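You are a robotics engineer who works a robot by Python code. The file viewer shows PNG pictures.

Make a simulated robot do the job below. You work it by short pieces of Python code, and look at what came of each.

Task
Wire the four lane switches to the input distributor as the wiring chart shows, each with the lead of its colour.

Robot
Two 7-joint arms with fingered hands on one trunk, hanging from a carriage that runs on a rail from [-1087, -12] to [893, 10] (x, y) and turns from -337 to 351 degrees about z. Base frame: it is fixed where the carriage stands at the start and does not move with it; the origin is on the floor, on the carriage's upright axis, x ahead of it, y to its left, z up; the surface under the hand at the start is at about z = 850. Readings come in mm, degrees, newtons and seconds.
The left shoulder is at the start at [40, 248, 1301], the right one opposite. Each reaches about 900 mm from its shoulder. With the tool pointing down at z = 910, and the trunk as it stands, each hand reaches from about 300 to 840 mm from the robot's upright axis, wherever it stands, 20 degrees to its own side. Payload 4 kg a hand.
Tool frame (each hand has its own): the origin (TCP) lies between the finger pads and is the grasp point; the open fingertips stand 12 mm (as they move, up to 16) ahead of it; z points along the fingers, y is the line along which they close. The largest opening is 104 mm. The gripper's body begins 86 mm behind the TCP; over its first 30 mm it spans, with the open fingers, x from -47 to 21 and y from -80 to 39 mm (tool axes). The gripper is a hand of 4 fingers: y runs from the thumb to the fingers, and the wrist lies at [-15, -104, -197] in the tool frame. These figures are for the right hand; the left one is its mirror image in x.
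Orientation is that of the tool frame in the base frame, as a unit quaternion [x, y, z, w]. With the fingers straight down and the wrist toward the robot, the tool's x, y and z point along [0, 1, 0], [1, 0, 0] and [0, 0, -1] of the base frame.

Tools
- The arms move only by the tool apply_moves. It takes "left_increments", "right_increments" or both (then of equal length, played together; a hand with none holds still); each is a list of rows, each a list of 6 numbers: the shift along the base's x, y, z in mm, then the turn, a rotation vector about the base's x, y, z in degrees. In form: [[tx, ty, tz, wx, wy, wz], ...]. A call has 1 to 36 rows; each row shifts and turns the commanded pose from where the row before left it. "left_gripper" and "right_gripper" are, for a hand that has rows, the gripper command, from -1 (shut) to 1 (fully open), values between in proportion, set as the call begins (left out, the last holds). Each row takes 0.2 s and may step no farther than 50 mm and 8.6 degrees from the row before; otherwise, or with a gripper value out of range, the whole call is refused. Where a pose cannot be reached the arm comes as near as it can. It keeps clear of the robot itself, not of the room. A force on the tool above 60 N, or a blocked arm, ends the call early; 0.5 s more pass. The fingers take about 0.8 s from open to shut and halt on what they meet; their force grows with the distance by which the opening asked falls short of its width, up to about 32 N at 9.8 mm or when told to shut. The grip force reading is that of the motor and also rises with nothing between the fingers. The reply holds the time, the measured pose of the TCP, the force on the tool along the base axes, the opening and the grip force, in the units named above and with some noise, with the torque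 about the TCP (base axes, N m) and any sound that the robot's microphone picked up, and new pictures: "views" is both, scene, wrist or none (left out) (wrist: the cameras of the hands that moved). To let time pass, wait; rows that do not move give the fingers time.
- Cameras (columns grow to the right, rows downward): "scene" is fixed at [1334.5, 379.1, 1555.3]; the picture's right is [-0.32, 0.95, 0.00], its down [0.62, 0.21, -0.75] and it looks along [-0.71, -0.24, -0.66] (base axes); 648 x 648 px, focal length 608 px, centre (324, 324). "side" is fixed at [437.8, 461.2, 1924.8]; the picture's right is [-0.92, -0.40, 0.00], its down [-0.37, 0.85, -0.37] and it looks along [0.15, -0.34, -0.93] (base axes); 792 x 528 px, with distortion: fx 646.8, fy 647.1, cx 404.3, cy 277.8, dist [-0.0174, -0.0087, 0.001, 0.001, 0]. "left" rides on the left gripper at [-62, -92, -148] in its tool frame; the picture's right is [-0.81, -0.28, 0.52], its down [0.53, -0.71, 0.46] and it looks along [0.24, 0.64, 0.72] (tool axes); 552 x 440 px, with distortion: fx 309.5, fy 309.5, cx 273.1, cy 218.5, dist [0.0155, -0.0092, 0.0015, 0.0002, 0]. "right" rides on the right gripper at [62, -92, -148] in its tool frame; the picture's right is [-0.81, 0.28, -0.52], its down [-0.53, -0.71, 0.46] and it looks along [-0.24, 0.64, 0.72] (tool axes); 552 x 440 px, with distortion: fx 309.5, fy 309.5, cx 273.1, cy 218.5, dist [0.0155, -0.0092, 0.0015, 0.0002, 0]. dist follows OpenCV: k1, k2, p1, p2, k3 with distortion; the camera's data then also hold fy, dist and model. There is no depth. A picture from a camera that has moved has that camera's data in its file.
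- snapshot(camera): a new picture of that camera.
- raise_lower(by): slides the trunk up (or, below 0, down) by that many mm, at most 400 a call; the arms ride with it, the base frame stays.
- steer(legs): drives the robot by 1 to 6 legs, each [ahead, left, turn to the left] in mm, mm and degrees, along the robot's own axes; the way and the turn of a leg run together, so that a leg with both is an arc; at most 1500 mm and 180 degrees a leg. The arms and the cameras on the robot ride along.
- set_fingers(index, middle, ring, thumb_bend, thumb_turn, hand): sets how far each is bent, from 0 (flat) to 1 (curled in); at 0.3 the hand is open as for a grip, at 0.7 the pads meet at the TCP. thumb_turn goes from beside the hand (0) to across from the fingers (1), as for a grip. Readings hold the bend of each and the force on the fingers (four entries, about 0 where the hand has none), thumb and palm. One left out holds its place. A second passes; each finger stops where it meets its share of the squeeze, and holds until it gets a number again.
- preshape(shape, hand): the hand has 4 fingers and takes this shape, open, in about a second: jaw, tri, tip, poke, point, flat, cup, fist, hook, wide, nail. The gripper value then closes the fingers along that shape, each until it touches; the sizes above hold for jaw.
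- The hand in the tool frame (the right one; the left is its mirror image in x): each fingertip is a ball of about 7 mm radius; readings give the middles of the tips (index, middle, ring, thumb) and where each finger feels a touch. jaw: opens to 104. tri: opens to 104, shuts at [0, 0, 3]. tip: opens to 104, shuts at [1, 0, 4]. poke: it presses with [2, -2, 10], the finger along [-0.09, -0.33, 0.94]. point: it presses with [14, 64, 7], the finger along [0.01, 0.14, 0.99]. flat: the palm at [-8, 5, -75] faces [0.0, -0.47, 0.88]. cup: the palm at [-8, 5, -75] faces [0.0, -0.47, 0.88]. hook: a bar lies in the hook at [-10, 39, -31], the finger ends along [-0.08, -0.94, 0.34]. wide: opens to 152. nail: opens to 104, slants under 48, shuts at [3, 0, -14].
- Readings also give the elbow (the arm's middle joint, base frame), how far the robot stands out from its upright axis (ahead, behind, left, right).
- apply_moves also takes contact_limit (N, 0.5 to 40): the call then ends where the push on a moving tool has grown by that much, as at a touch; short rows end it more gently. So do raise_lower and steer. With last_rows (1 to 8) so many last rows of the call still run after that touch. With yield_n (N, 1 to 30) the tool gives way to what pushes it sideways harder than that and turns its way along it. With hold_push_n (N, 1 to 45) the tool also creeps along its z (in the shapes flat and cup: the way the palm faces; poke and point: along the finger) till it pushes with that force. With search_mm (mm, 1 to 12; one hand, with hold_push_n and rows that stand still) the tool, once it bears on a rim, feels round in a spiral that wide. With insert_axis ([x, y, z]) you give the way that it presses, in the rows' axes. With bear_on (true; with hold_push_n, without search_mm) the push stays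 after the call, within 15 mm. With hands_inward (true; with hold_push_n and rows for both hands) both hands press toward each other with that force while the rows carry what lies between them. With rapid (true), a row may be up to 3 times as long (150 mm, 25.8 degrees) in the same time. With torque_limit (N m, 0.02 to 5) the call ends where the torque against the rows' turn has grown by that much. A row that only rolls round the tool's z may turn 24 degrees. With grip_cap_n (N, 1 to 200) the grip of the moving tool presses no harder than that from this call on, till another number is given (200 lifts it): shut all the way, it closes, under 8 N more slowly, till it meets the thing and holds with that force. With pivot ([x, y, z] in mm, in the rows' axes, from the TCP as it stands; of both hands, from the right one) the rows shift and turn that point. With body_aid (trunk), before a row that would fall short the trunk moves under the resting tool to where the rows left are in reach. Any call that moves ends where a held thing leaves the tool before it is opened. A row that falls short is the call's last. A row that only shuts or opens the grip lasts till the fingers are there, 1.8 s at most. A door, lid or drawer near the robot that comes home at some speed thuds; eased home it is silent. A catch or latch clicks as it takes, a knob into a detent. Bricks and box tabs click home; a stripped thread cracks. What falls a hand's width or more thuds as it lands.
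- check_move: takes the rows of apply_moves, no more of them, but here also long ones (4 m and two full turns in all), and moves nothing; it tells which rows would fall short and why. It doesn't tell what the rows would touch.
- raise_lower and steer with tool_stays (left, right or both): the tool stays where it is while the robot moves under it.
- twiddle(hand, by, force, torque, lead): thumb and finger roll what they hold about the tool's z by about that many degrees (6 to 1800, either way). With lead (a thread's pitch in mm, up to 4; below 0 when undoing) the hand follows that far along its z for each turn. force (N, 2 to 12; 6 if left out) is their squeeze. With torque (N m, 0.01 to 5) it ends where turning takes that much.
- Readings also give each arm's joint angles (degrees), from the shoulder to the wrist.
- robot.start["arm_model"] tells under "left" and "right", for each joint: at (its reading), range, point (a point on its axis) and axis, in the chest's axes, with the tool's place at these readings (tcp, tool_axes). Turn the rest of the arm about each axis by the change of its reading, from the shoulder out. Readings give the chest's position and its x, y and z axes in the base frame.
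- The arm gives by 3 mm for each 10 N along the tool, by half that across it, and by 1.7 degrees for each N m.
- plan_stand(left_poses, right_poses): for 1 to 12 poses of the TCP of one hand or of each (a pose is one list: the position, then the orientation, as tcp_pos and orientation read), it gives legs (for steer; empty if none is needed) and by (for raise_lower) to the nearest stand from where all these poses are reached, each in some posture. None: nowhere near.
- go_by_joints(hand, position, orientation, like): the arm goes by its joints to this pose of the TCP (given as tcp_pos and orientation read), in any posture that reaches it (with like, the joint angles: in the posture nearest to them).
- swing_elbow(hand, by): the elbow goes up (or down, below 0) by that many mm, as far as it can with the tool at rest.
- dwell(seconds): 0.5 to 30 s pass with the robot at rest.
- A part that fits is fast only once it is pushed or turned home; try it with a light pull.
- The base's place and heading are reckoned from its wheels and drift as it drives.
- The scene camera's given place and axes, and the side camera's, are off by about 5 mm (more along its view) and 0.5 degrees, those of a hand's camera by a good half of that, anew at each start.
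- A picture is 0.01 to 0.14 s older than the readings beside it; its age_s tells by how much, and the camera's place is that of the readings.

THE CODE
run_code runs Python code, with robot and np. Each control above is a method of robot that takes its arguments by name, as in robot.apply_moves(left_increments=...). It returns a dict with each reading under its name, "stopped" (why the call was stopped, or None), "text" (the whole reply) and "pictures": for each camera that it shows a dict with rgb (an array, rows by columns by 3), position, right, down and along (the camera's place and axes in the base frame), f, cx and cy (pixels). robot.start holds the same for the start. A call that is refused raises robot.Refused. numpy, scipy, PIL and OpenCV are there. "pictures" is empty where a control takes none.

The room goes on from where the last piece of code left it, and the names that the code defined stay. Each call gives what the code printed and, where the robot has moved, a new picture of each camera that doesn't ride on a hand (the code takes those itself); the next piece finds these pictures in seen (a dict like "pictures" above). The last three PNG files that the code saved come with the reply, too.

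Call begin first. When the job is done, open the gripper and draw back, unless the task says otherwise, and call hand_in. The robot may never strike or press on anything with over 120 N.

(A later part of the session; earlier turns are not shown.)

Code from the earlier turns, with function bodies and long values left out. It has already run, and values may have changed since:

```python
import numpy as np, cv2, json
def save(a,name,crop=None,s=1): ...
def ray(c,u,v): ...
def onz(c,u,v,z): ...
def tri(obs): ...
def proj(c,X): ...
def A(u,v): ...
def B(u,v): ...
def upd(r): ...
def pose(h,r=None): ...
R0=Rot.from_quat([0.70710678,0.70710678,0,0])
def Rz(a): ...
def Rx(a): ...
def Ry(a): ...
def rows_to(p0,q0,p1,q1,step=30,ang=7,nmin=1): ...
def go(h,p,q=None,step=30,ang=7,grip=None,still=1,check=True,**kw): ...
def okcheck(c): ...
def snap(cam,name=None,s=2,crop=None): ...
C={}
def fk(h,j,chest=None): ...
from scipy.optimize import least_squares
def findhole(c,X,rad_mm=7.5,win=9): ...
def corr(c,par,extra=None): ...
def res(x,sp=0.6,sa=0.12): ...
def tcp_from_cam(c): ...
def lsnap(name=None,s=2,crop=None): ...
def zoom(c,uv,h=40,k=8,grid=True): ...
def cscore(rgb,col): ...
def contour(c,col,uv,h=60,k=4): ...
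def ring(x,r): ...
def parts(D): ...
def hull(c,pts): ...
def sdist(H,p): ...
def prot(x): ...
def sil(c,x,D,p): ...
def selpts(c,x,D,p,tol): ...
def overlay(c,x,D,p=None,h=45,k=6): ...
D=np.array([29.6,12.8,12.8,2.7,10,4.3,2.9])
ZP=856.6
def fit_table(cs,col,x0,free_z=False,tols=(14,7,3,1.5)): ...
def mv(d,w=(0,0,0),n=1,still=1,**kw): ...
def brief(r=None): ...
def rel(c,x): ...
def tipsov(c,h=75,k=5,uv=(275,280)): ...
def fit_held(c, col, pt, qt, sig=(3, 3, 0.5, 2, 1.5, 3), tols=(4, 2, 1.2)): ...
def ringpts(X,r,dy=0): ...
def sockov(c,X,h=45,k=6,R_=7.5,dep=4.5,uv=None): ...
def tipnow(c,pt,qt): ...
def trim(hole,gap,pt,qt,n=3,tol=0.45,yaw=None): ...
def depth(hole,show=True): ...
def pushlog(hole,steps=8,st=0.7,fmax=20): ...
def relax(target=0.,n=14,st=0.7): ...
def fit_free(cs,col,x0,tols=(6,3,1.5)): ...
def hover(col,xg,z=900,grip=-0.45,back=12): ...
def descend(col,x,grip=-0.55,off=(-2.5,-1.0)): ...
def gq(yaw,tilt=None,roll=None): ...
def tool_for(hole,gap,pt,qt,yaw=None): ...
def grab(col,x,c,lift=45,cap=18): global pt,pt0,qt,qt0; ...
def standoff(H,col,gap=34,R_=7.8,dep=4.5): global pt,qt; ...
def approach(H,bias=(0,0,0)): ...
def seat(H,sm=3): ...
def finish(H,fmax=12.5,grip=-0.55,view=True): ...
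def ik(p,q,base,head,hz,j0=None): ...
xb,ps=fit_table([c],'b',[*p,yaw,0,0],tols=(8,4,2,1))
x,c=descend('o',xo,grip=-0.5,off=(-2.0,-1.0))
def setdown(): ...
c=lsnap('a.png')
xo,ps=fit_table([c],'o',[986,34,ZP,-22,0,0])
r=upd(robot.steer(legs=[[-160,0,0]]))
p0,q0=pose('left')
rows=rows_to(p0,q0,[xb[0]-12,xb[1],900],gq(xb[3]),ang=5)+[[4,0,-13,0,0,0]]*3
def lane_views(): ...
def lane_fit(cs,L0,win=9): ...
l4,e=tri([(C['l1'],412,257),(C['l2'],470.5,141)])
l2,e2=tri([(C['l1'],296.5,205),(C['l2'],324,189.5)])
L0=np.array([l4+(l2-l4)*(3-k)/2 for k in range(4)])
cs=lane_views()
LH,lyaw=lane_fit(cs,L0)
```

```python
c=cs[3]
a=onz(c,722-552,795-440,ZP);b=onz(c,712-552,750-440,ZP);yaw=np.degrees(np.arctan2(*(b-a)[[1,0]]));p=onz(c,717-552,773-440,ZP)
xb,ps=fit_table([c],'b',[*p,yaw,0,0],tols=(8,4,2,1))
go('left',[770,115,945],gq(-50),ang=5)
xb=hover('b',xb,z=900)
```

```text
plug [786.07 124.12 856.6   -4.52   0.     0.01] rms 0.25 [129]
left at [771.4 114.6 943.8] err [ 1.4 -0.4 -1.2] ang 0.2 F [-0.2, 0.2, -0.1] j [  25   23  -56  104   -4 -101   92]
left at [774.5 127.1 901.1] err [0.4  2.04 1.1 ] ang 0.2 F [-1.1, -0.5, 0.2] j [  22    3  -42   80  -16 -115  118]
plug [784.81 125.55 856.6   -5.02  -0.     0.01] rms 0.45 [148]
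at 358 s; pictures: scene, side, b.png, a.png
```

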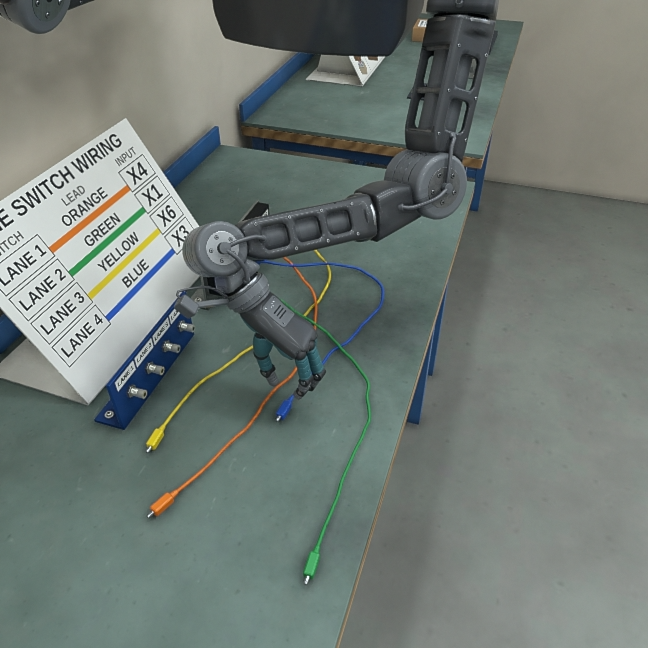

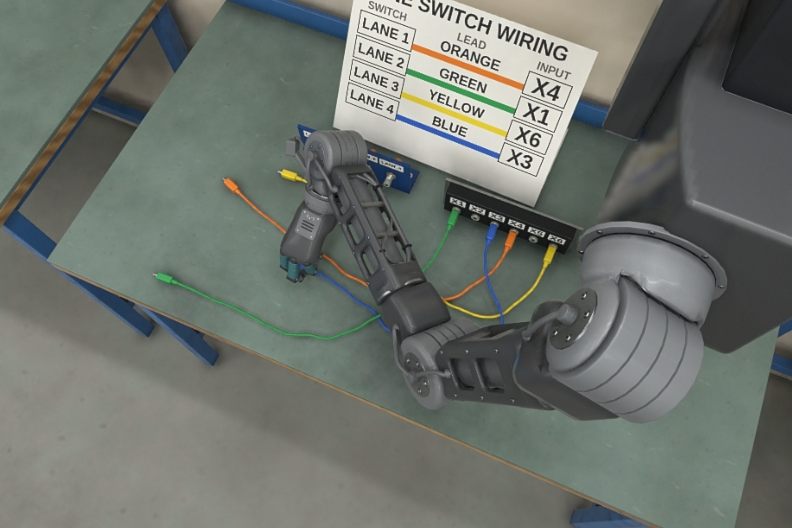

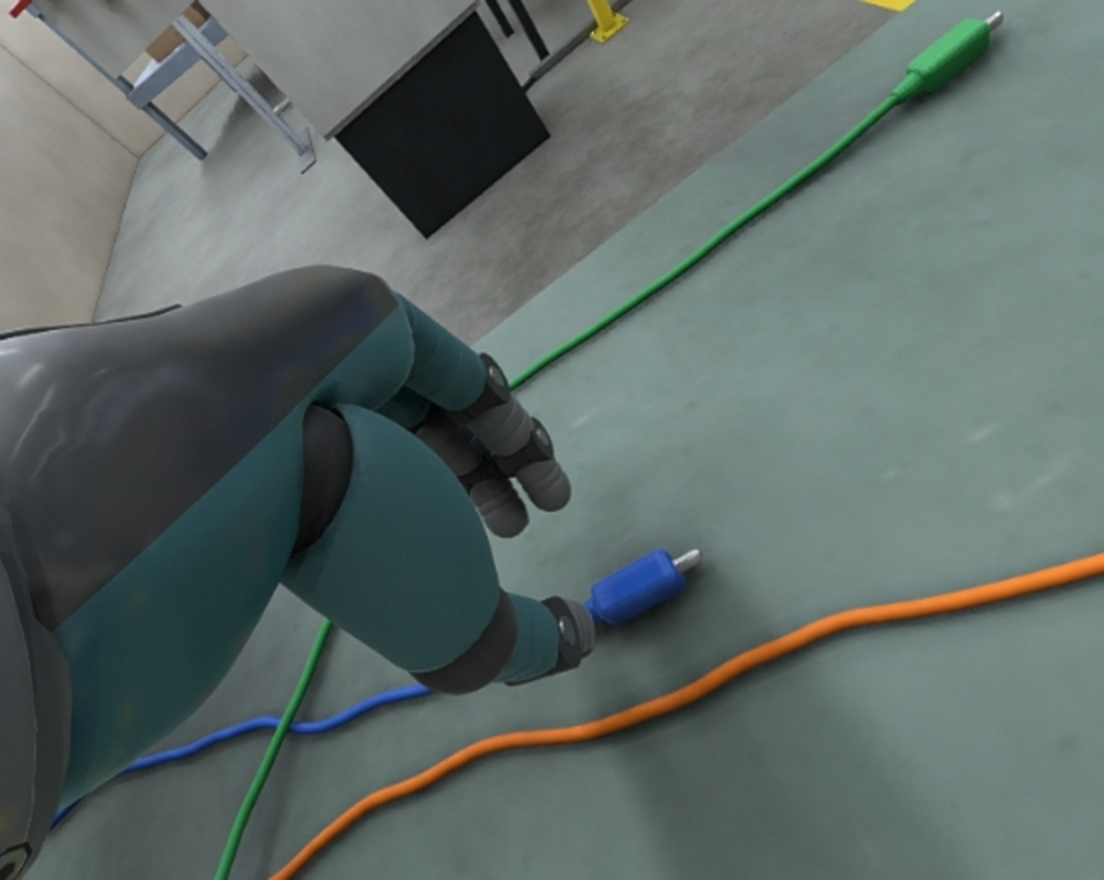

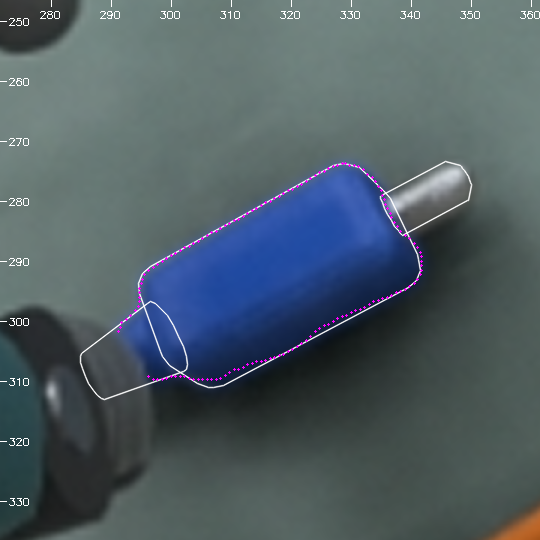

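```python
r=upd(robot.swing_elbow(hand='left',by=60));print(r['left_joint angles'],r['left_elbow'],r['left_tcp_pos'])
x,c=descend('b',xb,grip=-0.5,off=(-2.0,-1.0))
c=grab('b',x,c,lift=45)
```

```text
[22.3, 3.3, -41.9, 80.5, -16.3, -115.0, 118.0] [474.6, 248.4, 1094.4] [774.3, 127.2, 901.0]
left at [782.  124.3 879. ] err [-0.82 -1.42 -1.  ] ang 0.2 F [-0.3, 0.5, 0.6] j [  23    2  -42   75  -16 -111  119]
plug [784.79 124.36 856.6   -4.74   0.     0.  ] rms 0.29 [91]
corr [  1.96   2.47 -10.02]
plug [784.59 125.28 856.6   -4.71   0.     0.  ] rms 0.30 [88]
plug in tool [-1.37 -1.54 12.82]
STOPPED: stopped in row 8 (left hand): the force on the tool changed by as much as was asked; the commanded pose now lies on the row's line, as far along as the tool got
tcp [784.4, 126.8, 862.6] F [-0.2, -0.5, 1.3] T [-0.02, -0.02, -0.05] w 25.9 g 0.0 ff [0.0, 0.0, 0.1, 0.0, 0.4, 0.1]
   | left_touch: [-, -, -, [-4.2, -24.4, 12.1]]
   | stopped in row 8 (left hand): the force on the tool changed by as much as was asked; the commanded pose now lies on the row's line, as far along as the tool got
plug [785.1  124.48 856.6   -4.48   0.     0.  ] rms 0.28 [90]
plug in tool [-1.87 -1.82  5.72] [783.27 126.4  862.31]
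tcp [785.5, 125.5, 863.1] F [0.1, -0.2, 0.3] T [0.01, -0.03, 0.02] w 6.2 g 17.7 ff [7.4, 10.1, 0.0, 0.1, 17.6, 0.0]
   | left_mean force: [-0.11, 0.26, 0.2]
   | left_touch: [[-9.3, 5.7, 2.8], [8.1, 4.8, 3.9], -, [-0.7, -8.0, 2.7]]
tcp [784.8, 127.4, 907.0] F [0.1, 0.0, 0.2] T [0.02, -0.01, -0.01] w 6.3 g 18.3 ff [8.3, 10.4, 0.0, 0.0, 18.7, 0.0]
   | left_mean force: [-0.38, -0.07, -0.22]
   | left_touch: [[-10.0, 6.4, 4.2], [7.7, 5.8, 4.1], -, [-0.4, -7.4, 2.9]]
[[-8.7, 9.9, 3.4], [8.0, 10.0, 4.5], [25.3, -4.9, -65.8], [0.6, -13.0, 3.1]]
held: in tool [-1.41 -0.49  5.86] d [ 0.46  1.11  0.    1.35 -0.    0.01] rms 0.34 83
at 368 s; pictures: scene, side, a.png
```

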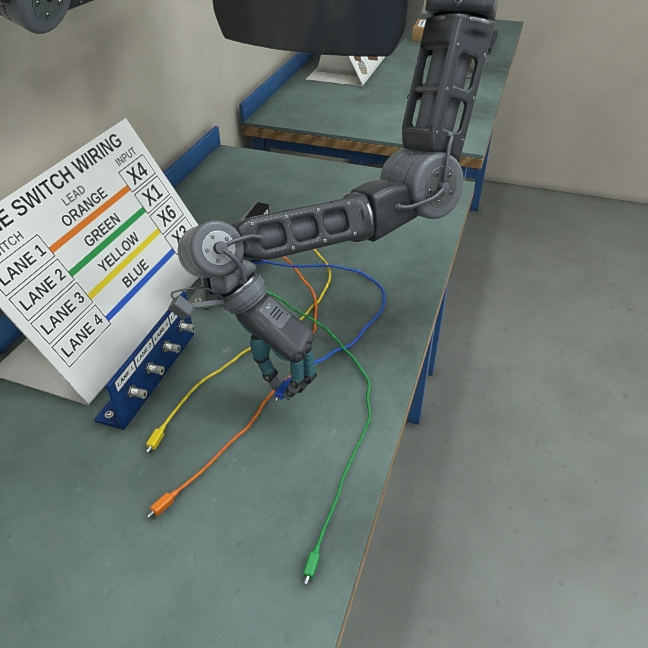

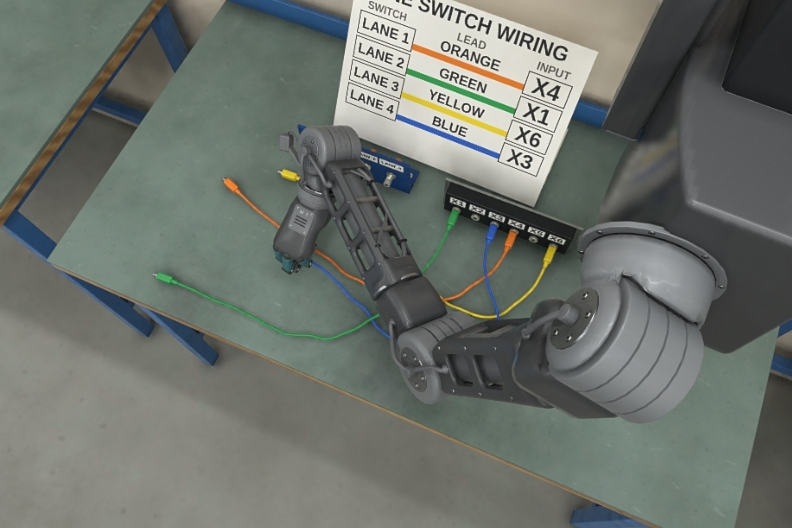

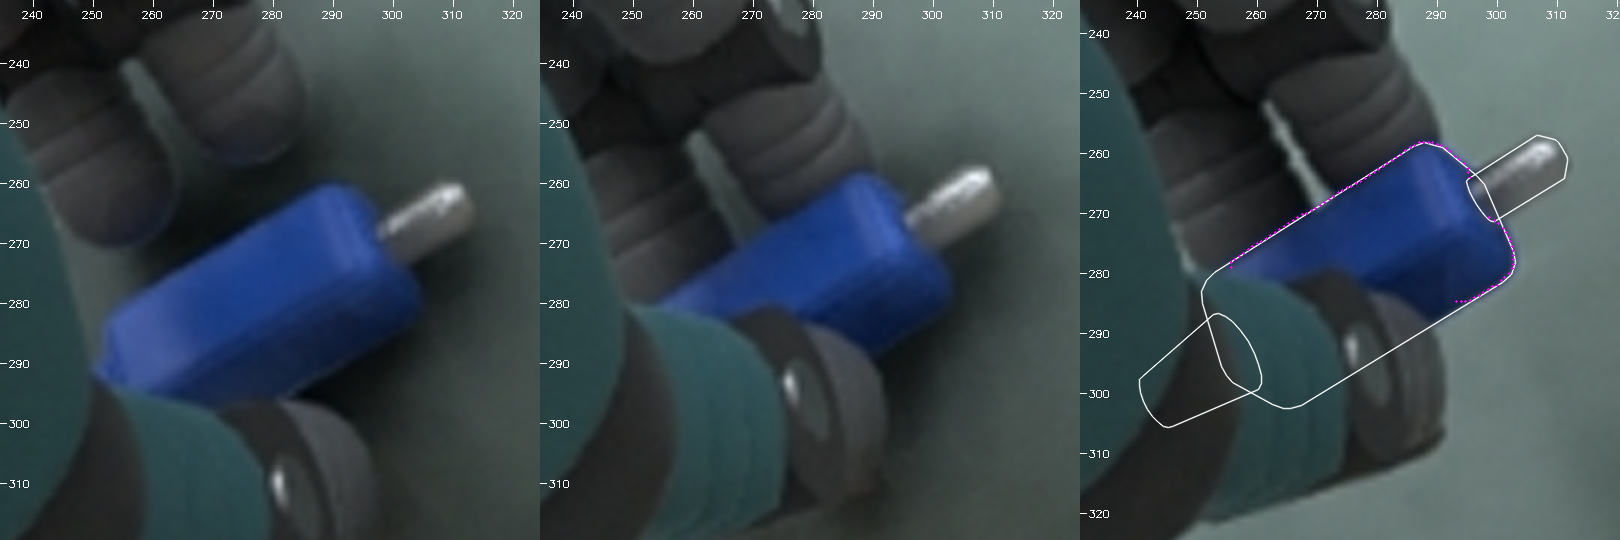

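```python
AYAW=-90+lyaw;AX=Rz(AYAW).apply([1,0,0]);print(AX)
go('left',[765,80,915],gq(-45),step=10,ang=4)
go('left',[725,35,915],gq(-80),step=10,ang=4)
H=LH[3];c=standoff(H,'b',gap=25,R_=6,dep=10)
```

```text
[ 0.01 -1.    0.  ]
left at [764.6  80.4 915.8] err [-0.4  0.4  0.8] ang 0.3 F [-0.3, 0.8, 0.1] j [  21   13  -54   96  -13 -102   94]
left at [724.6  36.5 914.5] err [-0.4  1.5 -0.5] ang 0.5 F [0.4, 0.3, 0.2] j [ 21  23 -63 107  -7 -85  75]
left at [708.8 -12.7 905.4] err [ 1.6  -1.25 -0.95] ang 0.2 F [-0.1, -0.4, -0.5] j [ 22  20 -68 105  -7 -80  70]
tcp [708.8, -12.7, 905.4] F [-0.1, -0.4, -0.5] T [-0.02, 0.0, -0.01] w 5.6 g 18.0 ff [7.7, 9.2, 0.0, 0.1, 17.1, 0.0]
   | left_mean force: [-0.01, -0.25, -0.02]
   | left_touch: [[-9.2, 6.5, 4.6], [9.3, 4.4, 3.6], -, [0.6, -7.9, 2.9]]
held: in tool [-1.52 -0.53  5.86] d [0.35 1.07 0.   2.25 0.   0.01] rms 0.45 80
tip-hole [ 0.29 23.49 -0.93] axis [ 0.03 -1.    0.  ] [[-8.5, 10.9, 4.2], [8.0, 10.0, 4.5], [25.3, -4.9, -65.8], [-1.1, -11.2, 3.2]]
at 375 s; pictures: scene, side, b.png, a.png
```

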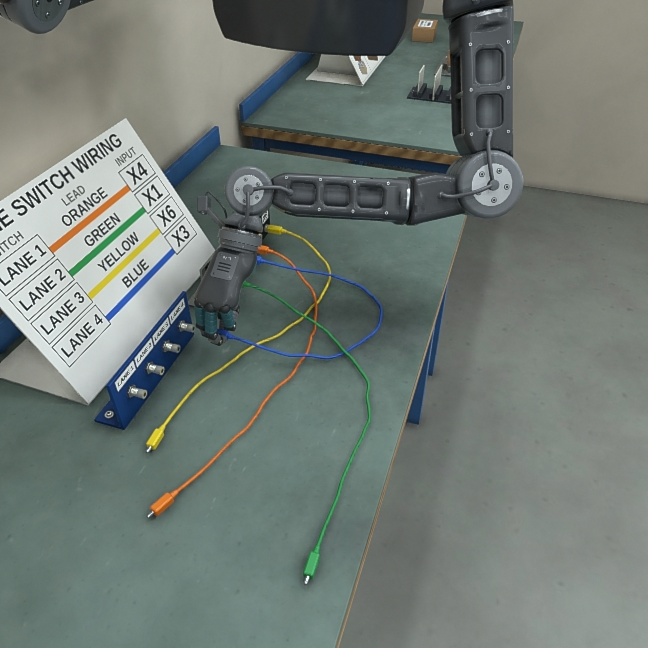

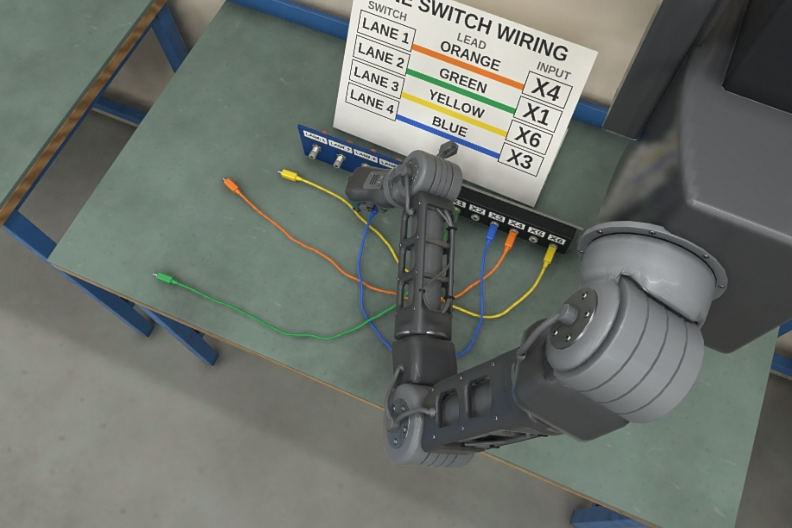

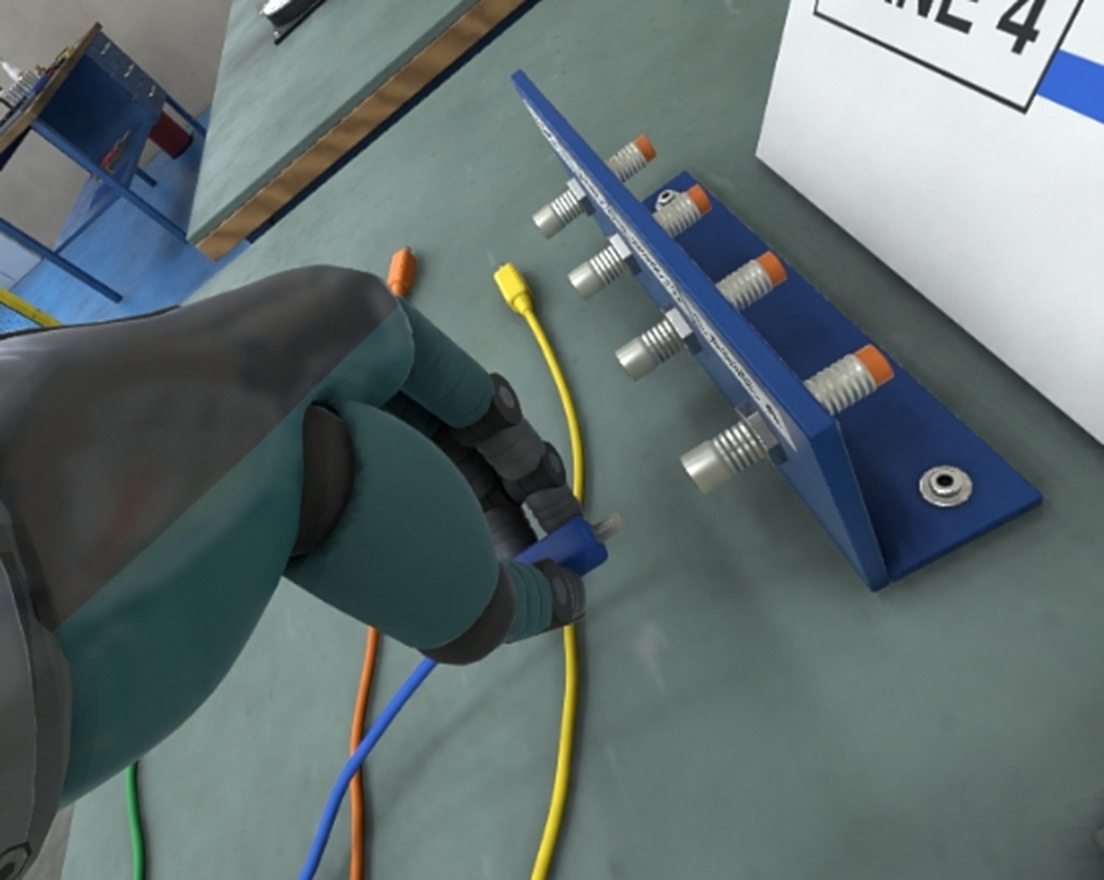

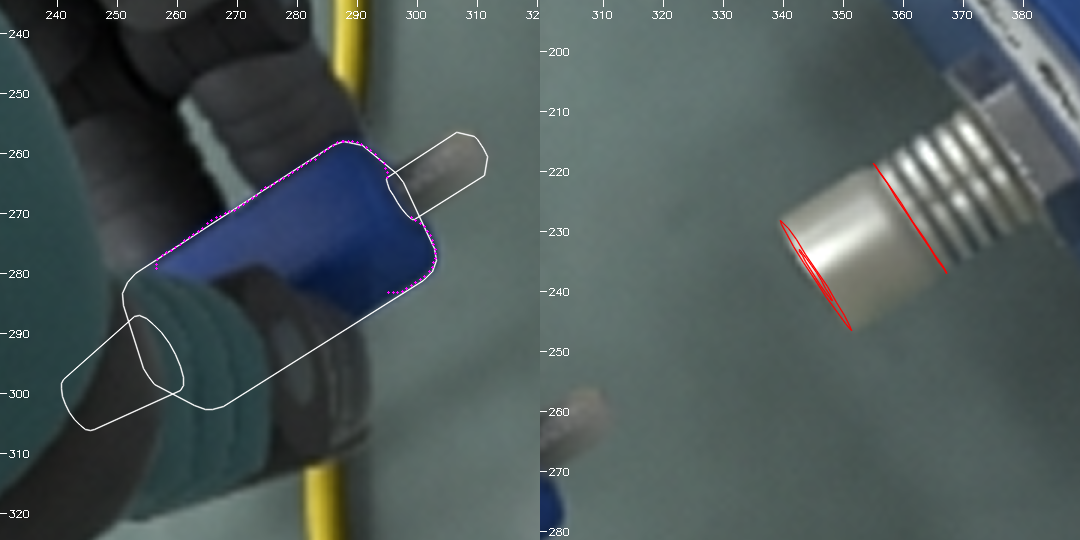

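```python
mv([0,0,0],w=(0,0,-1.3),still=1)
e=approach(H,(0,0,0))
c=lsnap();save(sockov(c,H,40,9,R_=6,dep=10,uv=(305,260)),'a.png')
```

```text
tip-hole [ 0.81 23.48 -0.63]
  tip-hole [-1.7   6.32  0.89]
  tip-hole [-0.59  4.98  1.49]
  tip-hole [-0.98  2.96  0.81]
mean [-1.09  4.75  1.06]
STOPPED: stopped in row 11 (left hand): the force on the tool changed by as much as was asked; the commanded pose now lies on the row's line, as far along as the tool got
tcp [708.4, -38.6, 906.0] F [0.0, -0.2, -0.1] T [0.03, -0.04, 0.04] w 6.9 g 17.9 ff [8.4, 9.7, 0.0, 0.1, 17.5, 0.0]
   | left_touch: [[-7.9, 5.6, 3.3], [7.9, 4.5, 4.0], -, [1.0, -7.0, 1.7]]
   | stopped in row 11 (left hand): the force on the tool changed by as much as was asked; the commanded pose now lies on the row's line, as far along as the tool got
  tip-hole [ 0.53 -2.14 -0.78]
at 382 s; pictures: scene, side, a.png
```

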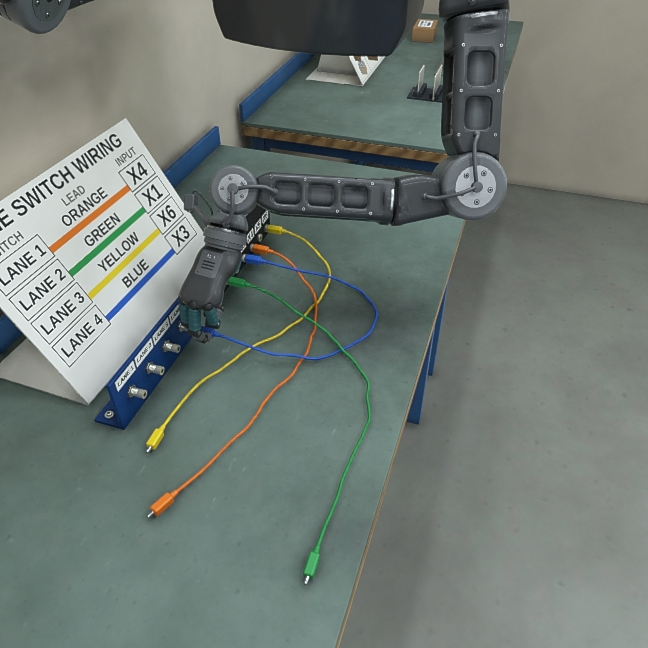

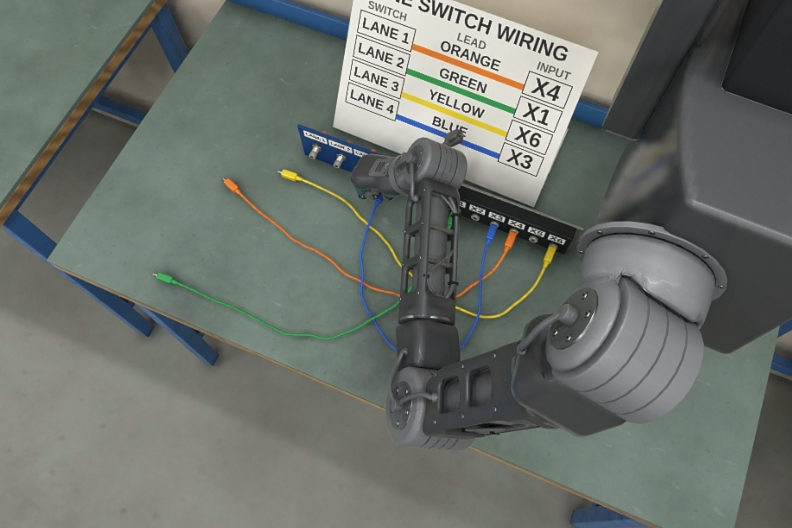

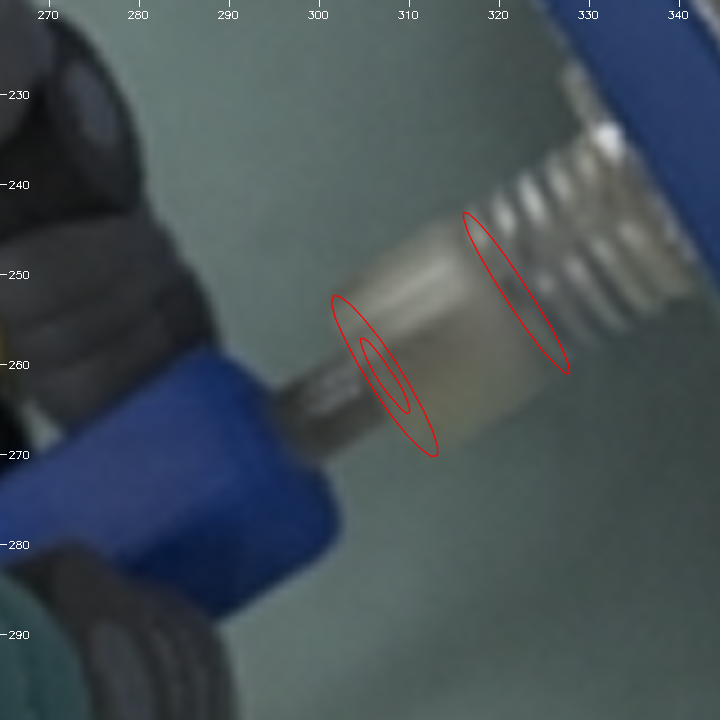

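```python
mv([0,0,0],still=1,left_gripper=-1,grip_cap_n=22)
c=pushlog(H,18,st=1.2,fmax=14)
save(zoom(c,(305,260),40,9)[0],'a.png');brief()
```

```text
0 e [ 2.17 -2.09 -0.17] F [0.66, 3.19, -1.07] T [0.02, -0.01, 0.03] ff [8.9, 13.1, 0.1, 0.0, 21.2, 0.1] []
1 e [ 1.98 -1.72  0.46] F [1.29, 3.76, -0.93] T [0.0, 0.01, 0.06] ff [9.4, 13.2, 0.0, 0.0, 21.2, 0.0] []
2 e [ 2.04 -2.84 -0.8 ] F [1.92, 5.0, -0.74] T [0.07, -0.03, 0.01] ff [8.9, 15.9, 0.1, 0.0, 22.6, 0.0] []
3 e [ 1.75 -4.59  0.  ] F [1.97, 5.64, -0.62] T [0.05, -0.03, 0.04] ff [9.2, 15.4, 0.1, 0.1, 22.4, 0.0] []
4 e [ 0.85 -4.8  -0.1 ] F [1.33, 5.19, 0.48] T [0.03, 0.01, 0.02] ff [10.4, 10.3, 0.0, 0.0, 19.8, 0.0] []
5 e [ 1.27 -6.92 -0.73] F [0.76, 7.3, 0.51] T [0.04, 0.01, 0.01] ff [10.4, 12.2, 0.0, 0.1, 22.0, 0.0] []
6 e [ 1.46 -7.12 -0.36] F [0.19, 7.42, -0.03] T [0.07, -0.06, -0.01] ff [10.2, 10.9, 0.0, 0.0, 21.1, 0.0] []
7 e [ 1.95 -6.86 -1.23] F [0.57, 10.03, 0.78] T [0.05, -0.05, 0.01] ff [9.2, 11.8, 0.0, 0.0, 20.2, 0.0] []
8 e [ 1.22 -9.21 -1.57] F [0.1, 9.76, 1.04] T [0.0, 0.01, 0.0] ff [9.9, 9.3, 0.1, 0.0, 19.5, 0.0] []
9 e [ 0.81 -8.76 -0.73] F [0.26, 8.34, -0.02] T [0.02, -0.03, 0.01] ff [11.1, 9.0, 0.0, 0.0, 19.2, 0.0] []
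10 e [  1.17 -11.09  -0.87] F [-0.67, 9.38, 0.48] T [0.06, 0.0, -0.01] ff [10.6, 10.1, 0.1, 0.1, 20.7, 0.1] ['heard: snap']
11 e [  0.82 -13.49  -0.53] F [0.61, 9.78, -0.56] T [0.02, 0.02, 0.01] ff [9.9, 12.5, 0.1, 0.1, 21.6, 0.0] []
12 e [  0.74 -13.45  -0.53] F [1.21, 8.9, -0.35] T [0.01, -0.01, -0.01] ff [10.1, 11.9, 0.1, 0.0, 21.0, 0.0] []
13 e [  2.59 -12.95  -0.68] F [1.6, 10.25, -0.65] T [0.04, 0.02, -0.05] ff [11.3, 10.4, 0.0, 0.0, 20.6, 0.0] []
14 e [  2.6  -12.94  -0.82] F [1.37, 11.43, -0.23] T [0.0, -0.04, -0.03] ff [11.3, 10.2, 0.1, 0.0, 20.4, 0.1] []
15 e [  2.17 -13.08  -0.32] F [1.06, 13.28, 2.17] T [0.04, 0.0, -0.05] ff [11.6, 10.2, 0.0, 0.0, 20.5, 0.1] []
16 e [  1.78 -13.3   -2.54] F [0.11, 14.7, 1.34] T [0.02, 0.03, -0.03] ff [11.5, 10.2, 0.1, 0.1, 20.6, 0.1] []
17 e [  2.32 -13.44  -1.51] F [-0.5, 16.2, 1.59] T [0.05, 0.03, -0.01] ff [11.7, 10.0, 0.1, 0.0, 21.3, 0.0] []
tcp [709.9, -50.8, 905.6] F [0.7, 16.4, 2.3] T [0.05, 0.03, -0.01] w 6.7 g 22.0 ff [11.7, 10.0, 0.1, 0.0, 21.3, 0.0]
   | left_mean force: [-0.5, 16.2, 1.59]
   | left_touch: [[-9.2, 5.4, 2.9], [11.2, 5.2, 3.6], -, [1.8, -7.8, 3.0]]
at 397 s; pictures: scene, side, a.png
```

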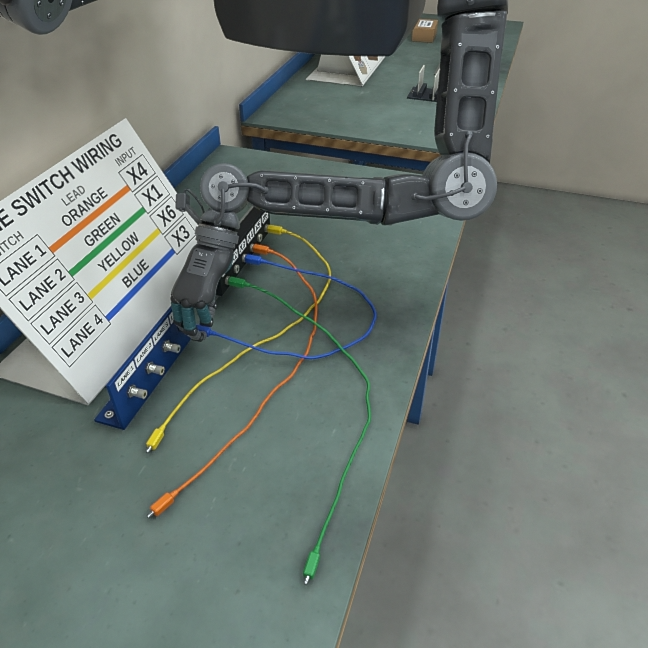

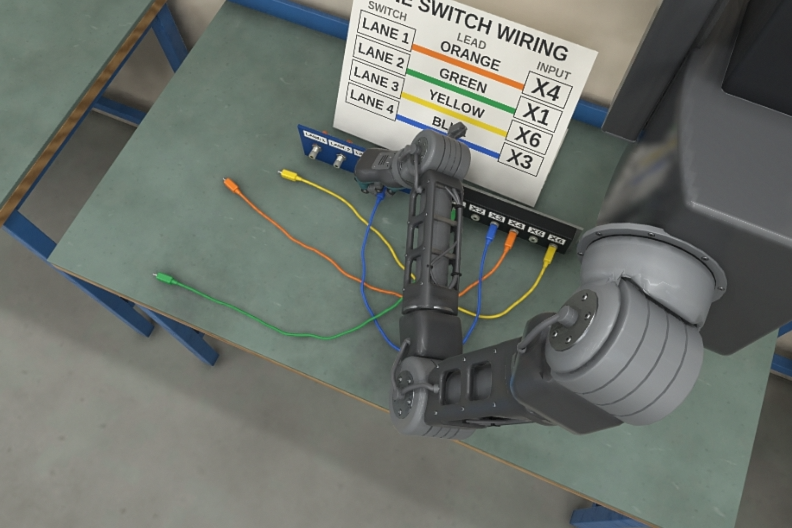

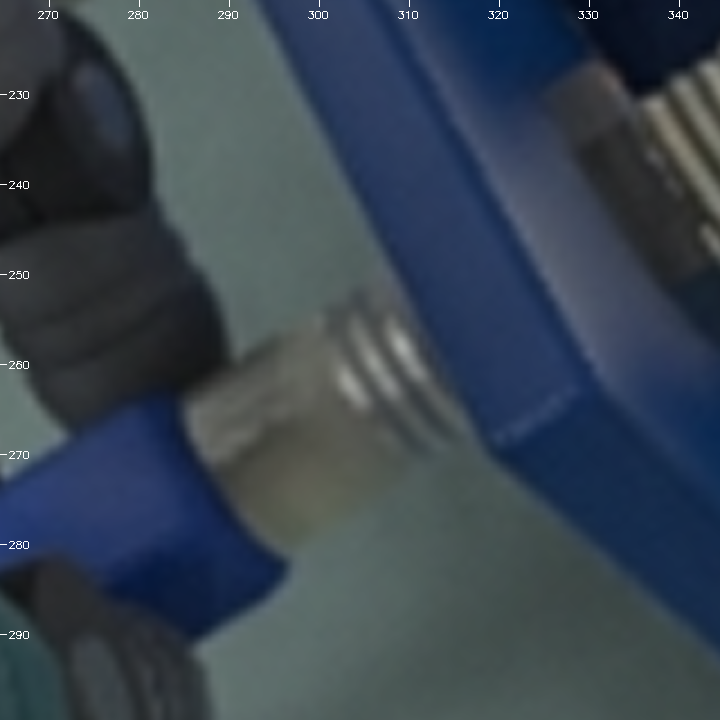

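```python
def release(H,grip=-0.55):
    relax(-2.3);c,e=depth(H);z1=zoom(c,(305,260),40,8)[0]
    mv(AX*1.0,still=2)
    mv([0,0,0],still=4,left_gripper=grip);brief()
    mv([0,3,35],n=7);brief()
    go('left',[H[0]+10,H[1]+58,935],gq(-90,1,3),still=3)
    ca=lsnap('b.png');save(np.hstack([z1,zoom(ca,proj(ca,H)[0],40,8)[0]]),'a.png');return ca
ca=release(H)
```

```text
back 2.0 [710.7, -50.0, 906.0] [1.04, 13.92, 0.96] []
  back 2.0 [710.4, -50.6, 904.5] [0.96, 10.2, -0.08] []
  back 2.0 [709.3, -50.2, 906.3] [0.95, 6.35, 0.54] []
  back 2.0 [708.3, -49.6, 905.5] [1.27, 4.27, -0.31] []
  back 1.6 [707.8, -49.4, 905.6] [2.15, 3.44, -2.4] []
  back 1.4 [707.8, -49.3, 905.5] [1.81, 1.5, -1.08] []
  back 0.9 [707.9, -49.7, 906.0] [2.88, -0.36, -1.8] []
  back 0.5 [708.0, -49.6, 905.9] [1.62, -1.11, -1.22] []
  back 0.5 [707.4, -49.6, 905.7] [1.75, -2.54, 0.82] []
  tip-hole [  0.01 -13.95  -0.19]
tcp [707.4, -49.5, 905.7] F [-0.3, -0.6, -0.3] T [-0.02, -0.03, 0.0] w 25.6 g 0.1 ff [0.0, 0.1, 0.0, 0.0, 0.0, 0.0]
   | left_mean force: [0.54, -0.35, 0.22]
tcp [707.5, -45.5, 939.8] F [-0.3, 0.3, -0.5] T [0.01, 0.01, 0.02] w 25.6 g 0.1 ff [0.0, 0.0, 0.1, 0.0, 0.0, 0.1]
left at [718.8  -5.7 936.1] err [ 1.7  -1.64  1.1 ] ang 0.1 F [-0.6, -0.2, -0.9] j [ 23  20 -66 108  -7 -83  69]
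at 411 s; pictures: scene, side, b.png, a.png
```

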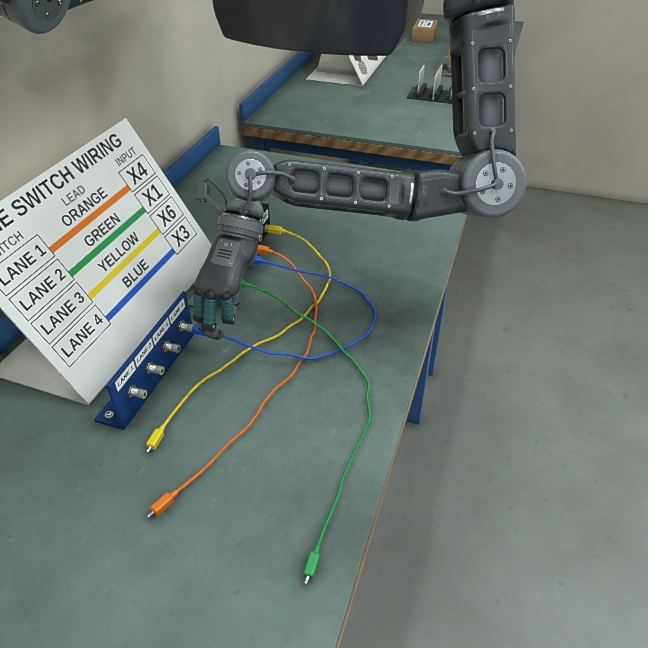

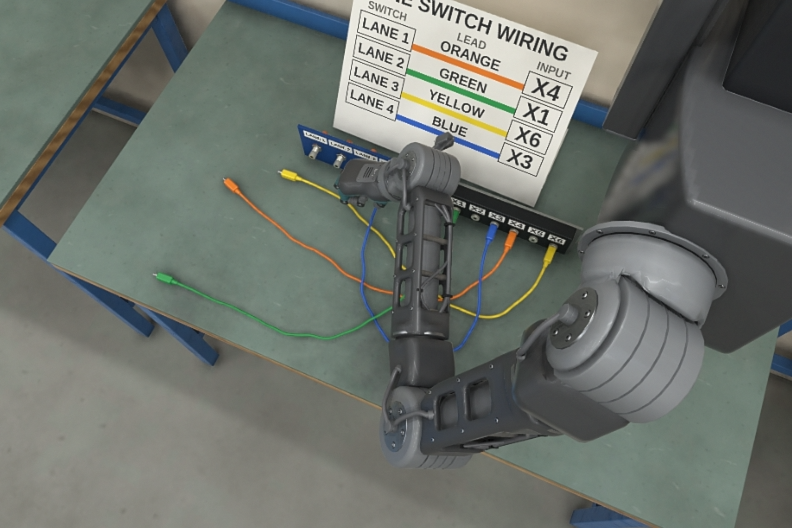

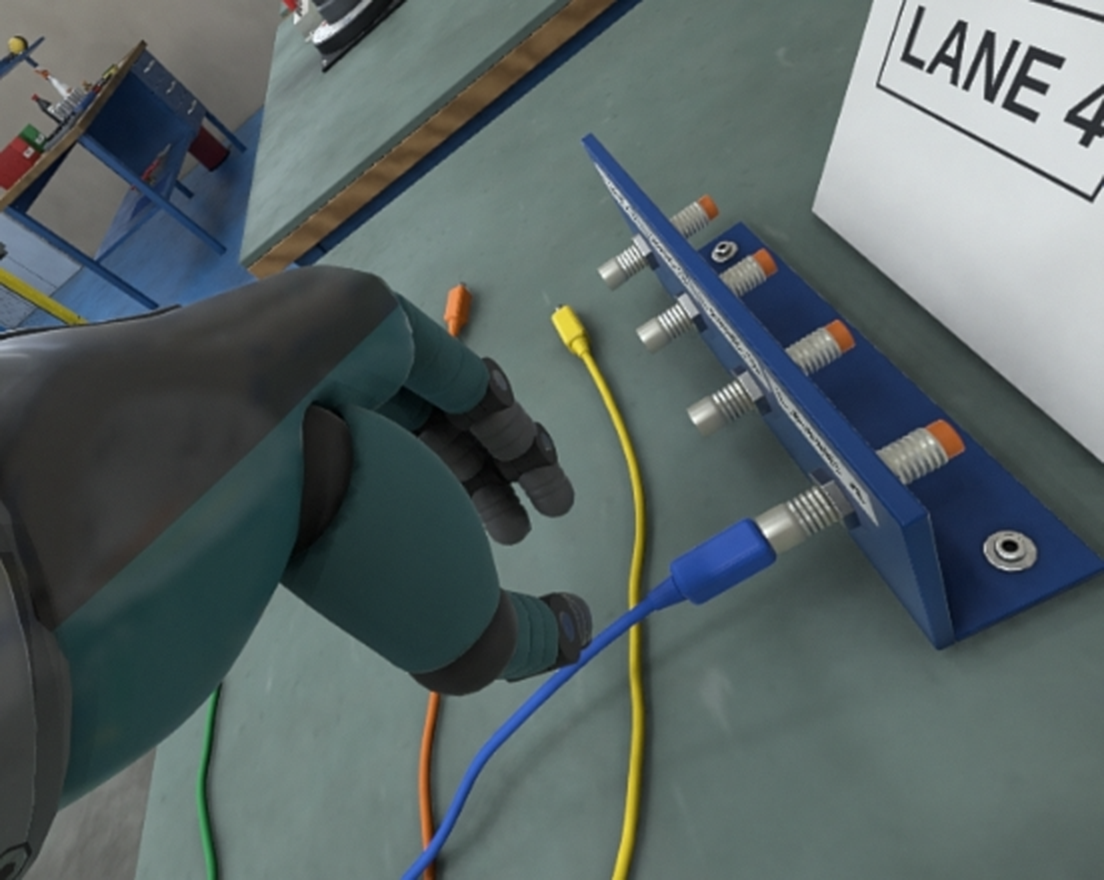

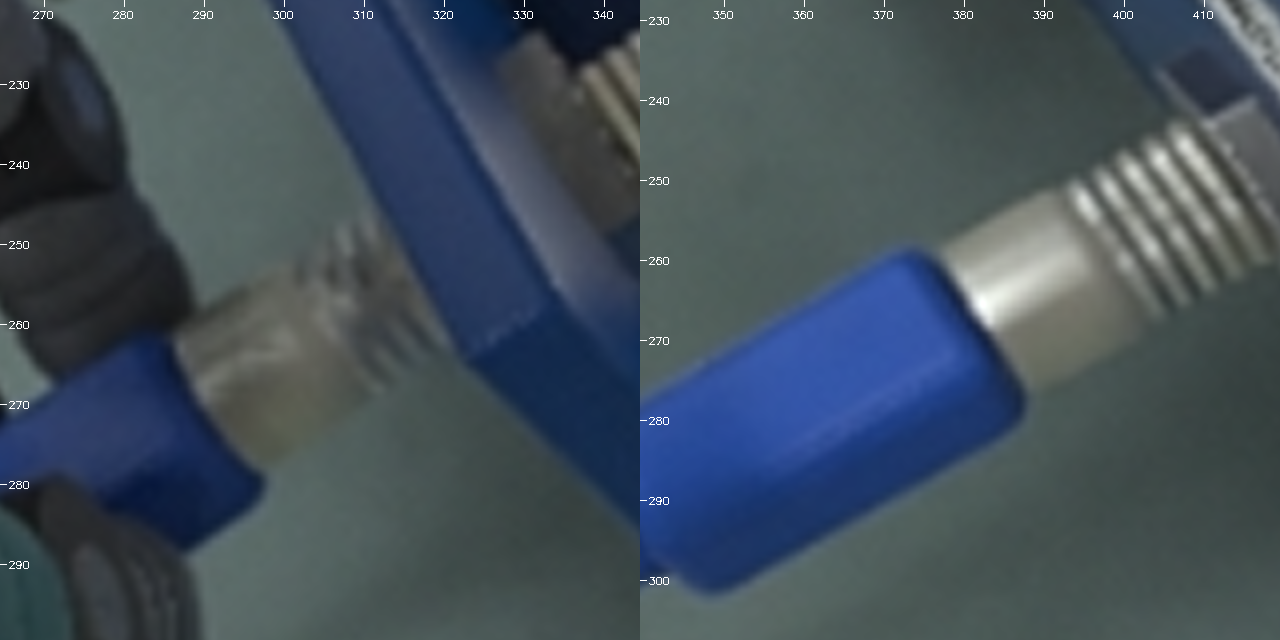

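```python
go('left',[740,60,990],gq(-100))
r=upd(robot.steer(legs=[[160,0,0]]));print(r['robot x, y, heading'],r['left_tcp_pos'],r['left_elbow'])
go('left',[890,20,960],gq(-150),ang=5)
go('left',[885,-15,915],gq(-178,0,0.7),grip=-0.5,ang=5,still=3)
c=lsnap('b.png')
xy,ps=fit_table([c],'y',[895,-30,ZP,2,0,0]);save(overlay(c,xy,D,ps[0]),'a.png')
```

```text
left at [740.3  60.4 991.1] err [0.3 0.4 1.1] ang 0.3 F [0.0, 0.1, 0.0] j [ 27  34 -58 119  11 -79  56]
[446.2, 7.4, -0.8] [897.8, 62.2, 991.9] [634.7, 407.5, 1141.2]
left at [890.6  18.6 957.8] err [ 0.6 -1.4 -2.2] ang 0.3 F [0.3, 0.4, -0.5] j [ 38  37 -68 107  47 -52   4]
left at [884.8 -13.6 916.4] err [-0.2  1.4  1.4] ang 0.3 F [0.1, -0.4, 0.0] j [ 44  29 -75  92  72 -50 -37]
plug [896.39 -30.44 856.6    2.27   0.    -0.  ] rms 0.24 [103]
at 419 s; pictures: scene, side, b.png, a.png
```

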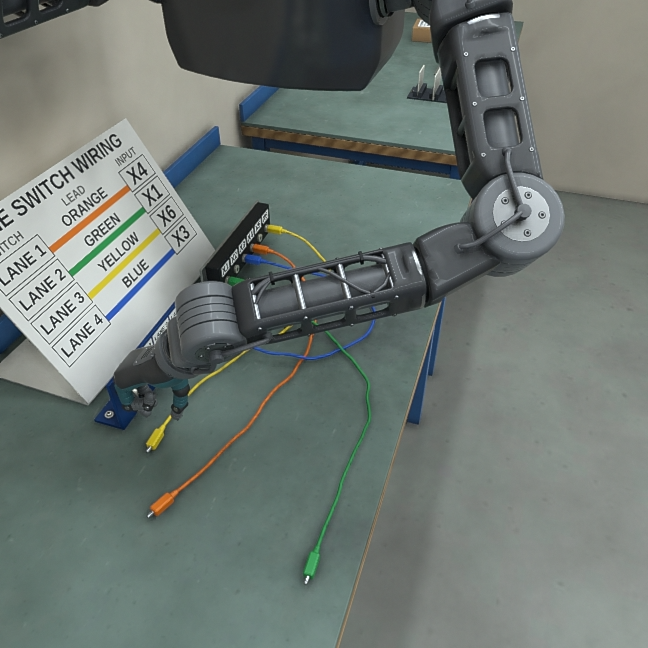

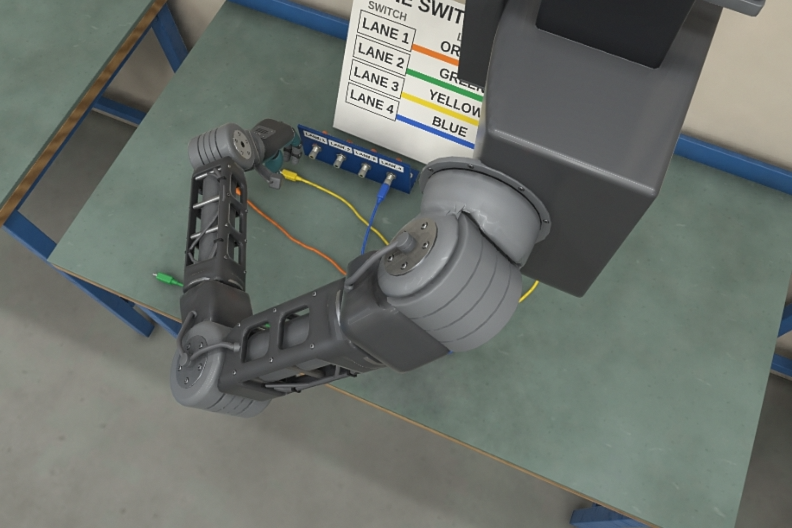

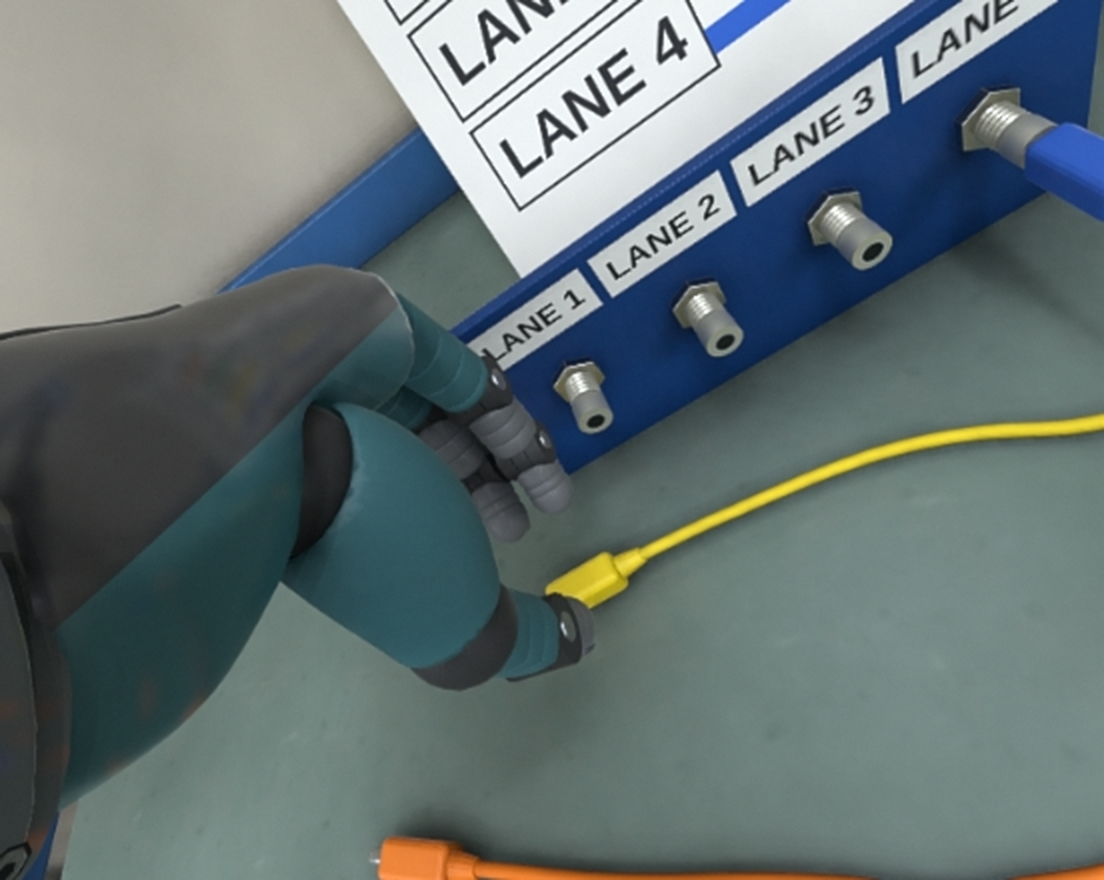

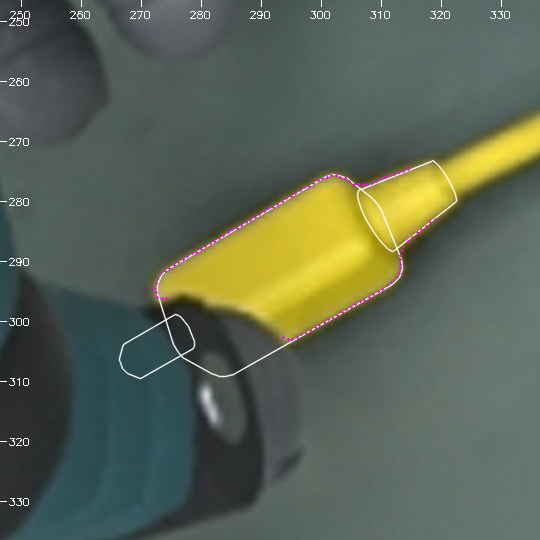

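```python
q=gq(xy[3]+180,0.5,0.7)
go('left',[xy[0],xy[1]-0.5,900],q,step=6,contact_limit=3)
go('left',[xy[0],xy[1]-0.5,872],q,step=4,contact_limit=3)
c=lsnap();x,ps=fit_table([c],'y',xy,tols=(6,3,1));print(rel(c,x));brief()
d=c['tc'][1].apply(rel(c,x)-[0,-1,0]);d[2]=0;mv(d,still=2)
r=mv([0,0,-14],n=14,still=0,contact_limit=2.0);brief()
c=lsnap();x,ps=fit_table([c],'y',x,tols=(4,2,1));print(rel(c,x))
save(overlay(c,x,D,ps[0],h=70,k=5),'a.png')
```

```text
left at [896.9 -30.6 900.8] err [0.51 0.34 0.8 ] ang 0.3 F [-0.4, -0.2, -0.3] j [ 44  24 -75  85  73 -49 -39]
left at [896.5 -29.4 869.5] err [ 0.11  1.54 -2.5 ] ang 0.5 F [-0.5, -0.2, 0.4] j [ 42  23 -75  80  74 -47 -43]
plug [896.01 -29.19 856.6    2.54   0.    -0.  ] rms 0.20 [127]
[ 0.26 -0.98 13.16]
tcp [896.5, -29.4, 869.5] F [-0.5, -0.2, 0.4] T [-0.02, 0.0, -0.02] w 24.1 g 0.2 ff [0.0, 0.0, 0.1, 0.0, 0.0, 0.0]
STOPPED: stopped in row 10 (left hand): the force on the tool changed by as much as was asked; the commanded pose now lies on the row's line, as far along as the tool got
tcp [895.6, -30.2, 861.6] F [-0.2, -0.1, 0.1] T [0.03, 0.01, 0.0] w 26.9 g 0.0 ff [0.0, 0.1, 0.1, 0.0, 0.0, 0.0]
   | stopped in row 10 (left hand): the force on the tool changed by as much as was asked; the commanded pose now lies on the row's line, as far along as the tool got
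plug [896.61 -31.27 856.6    2.38   0.    -0.  ] rms 0.19 [140]
[ 0.96 -0.93  6.4 ]
at 426 s; pictures: scene, side, a.png
```

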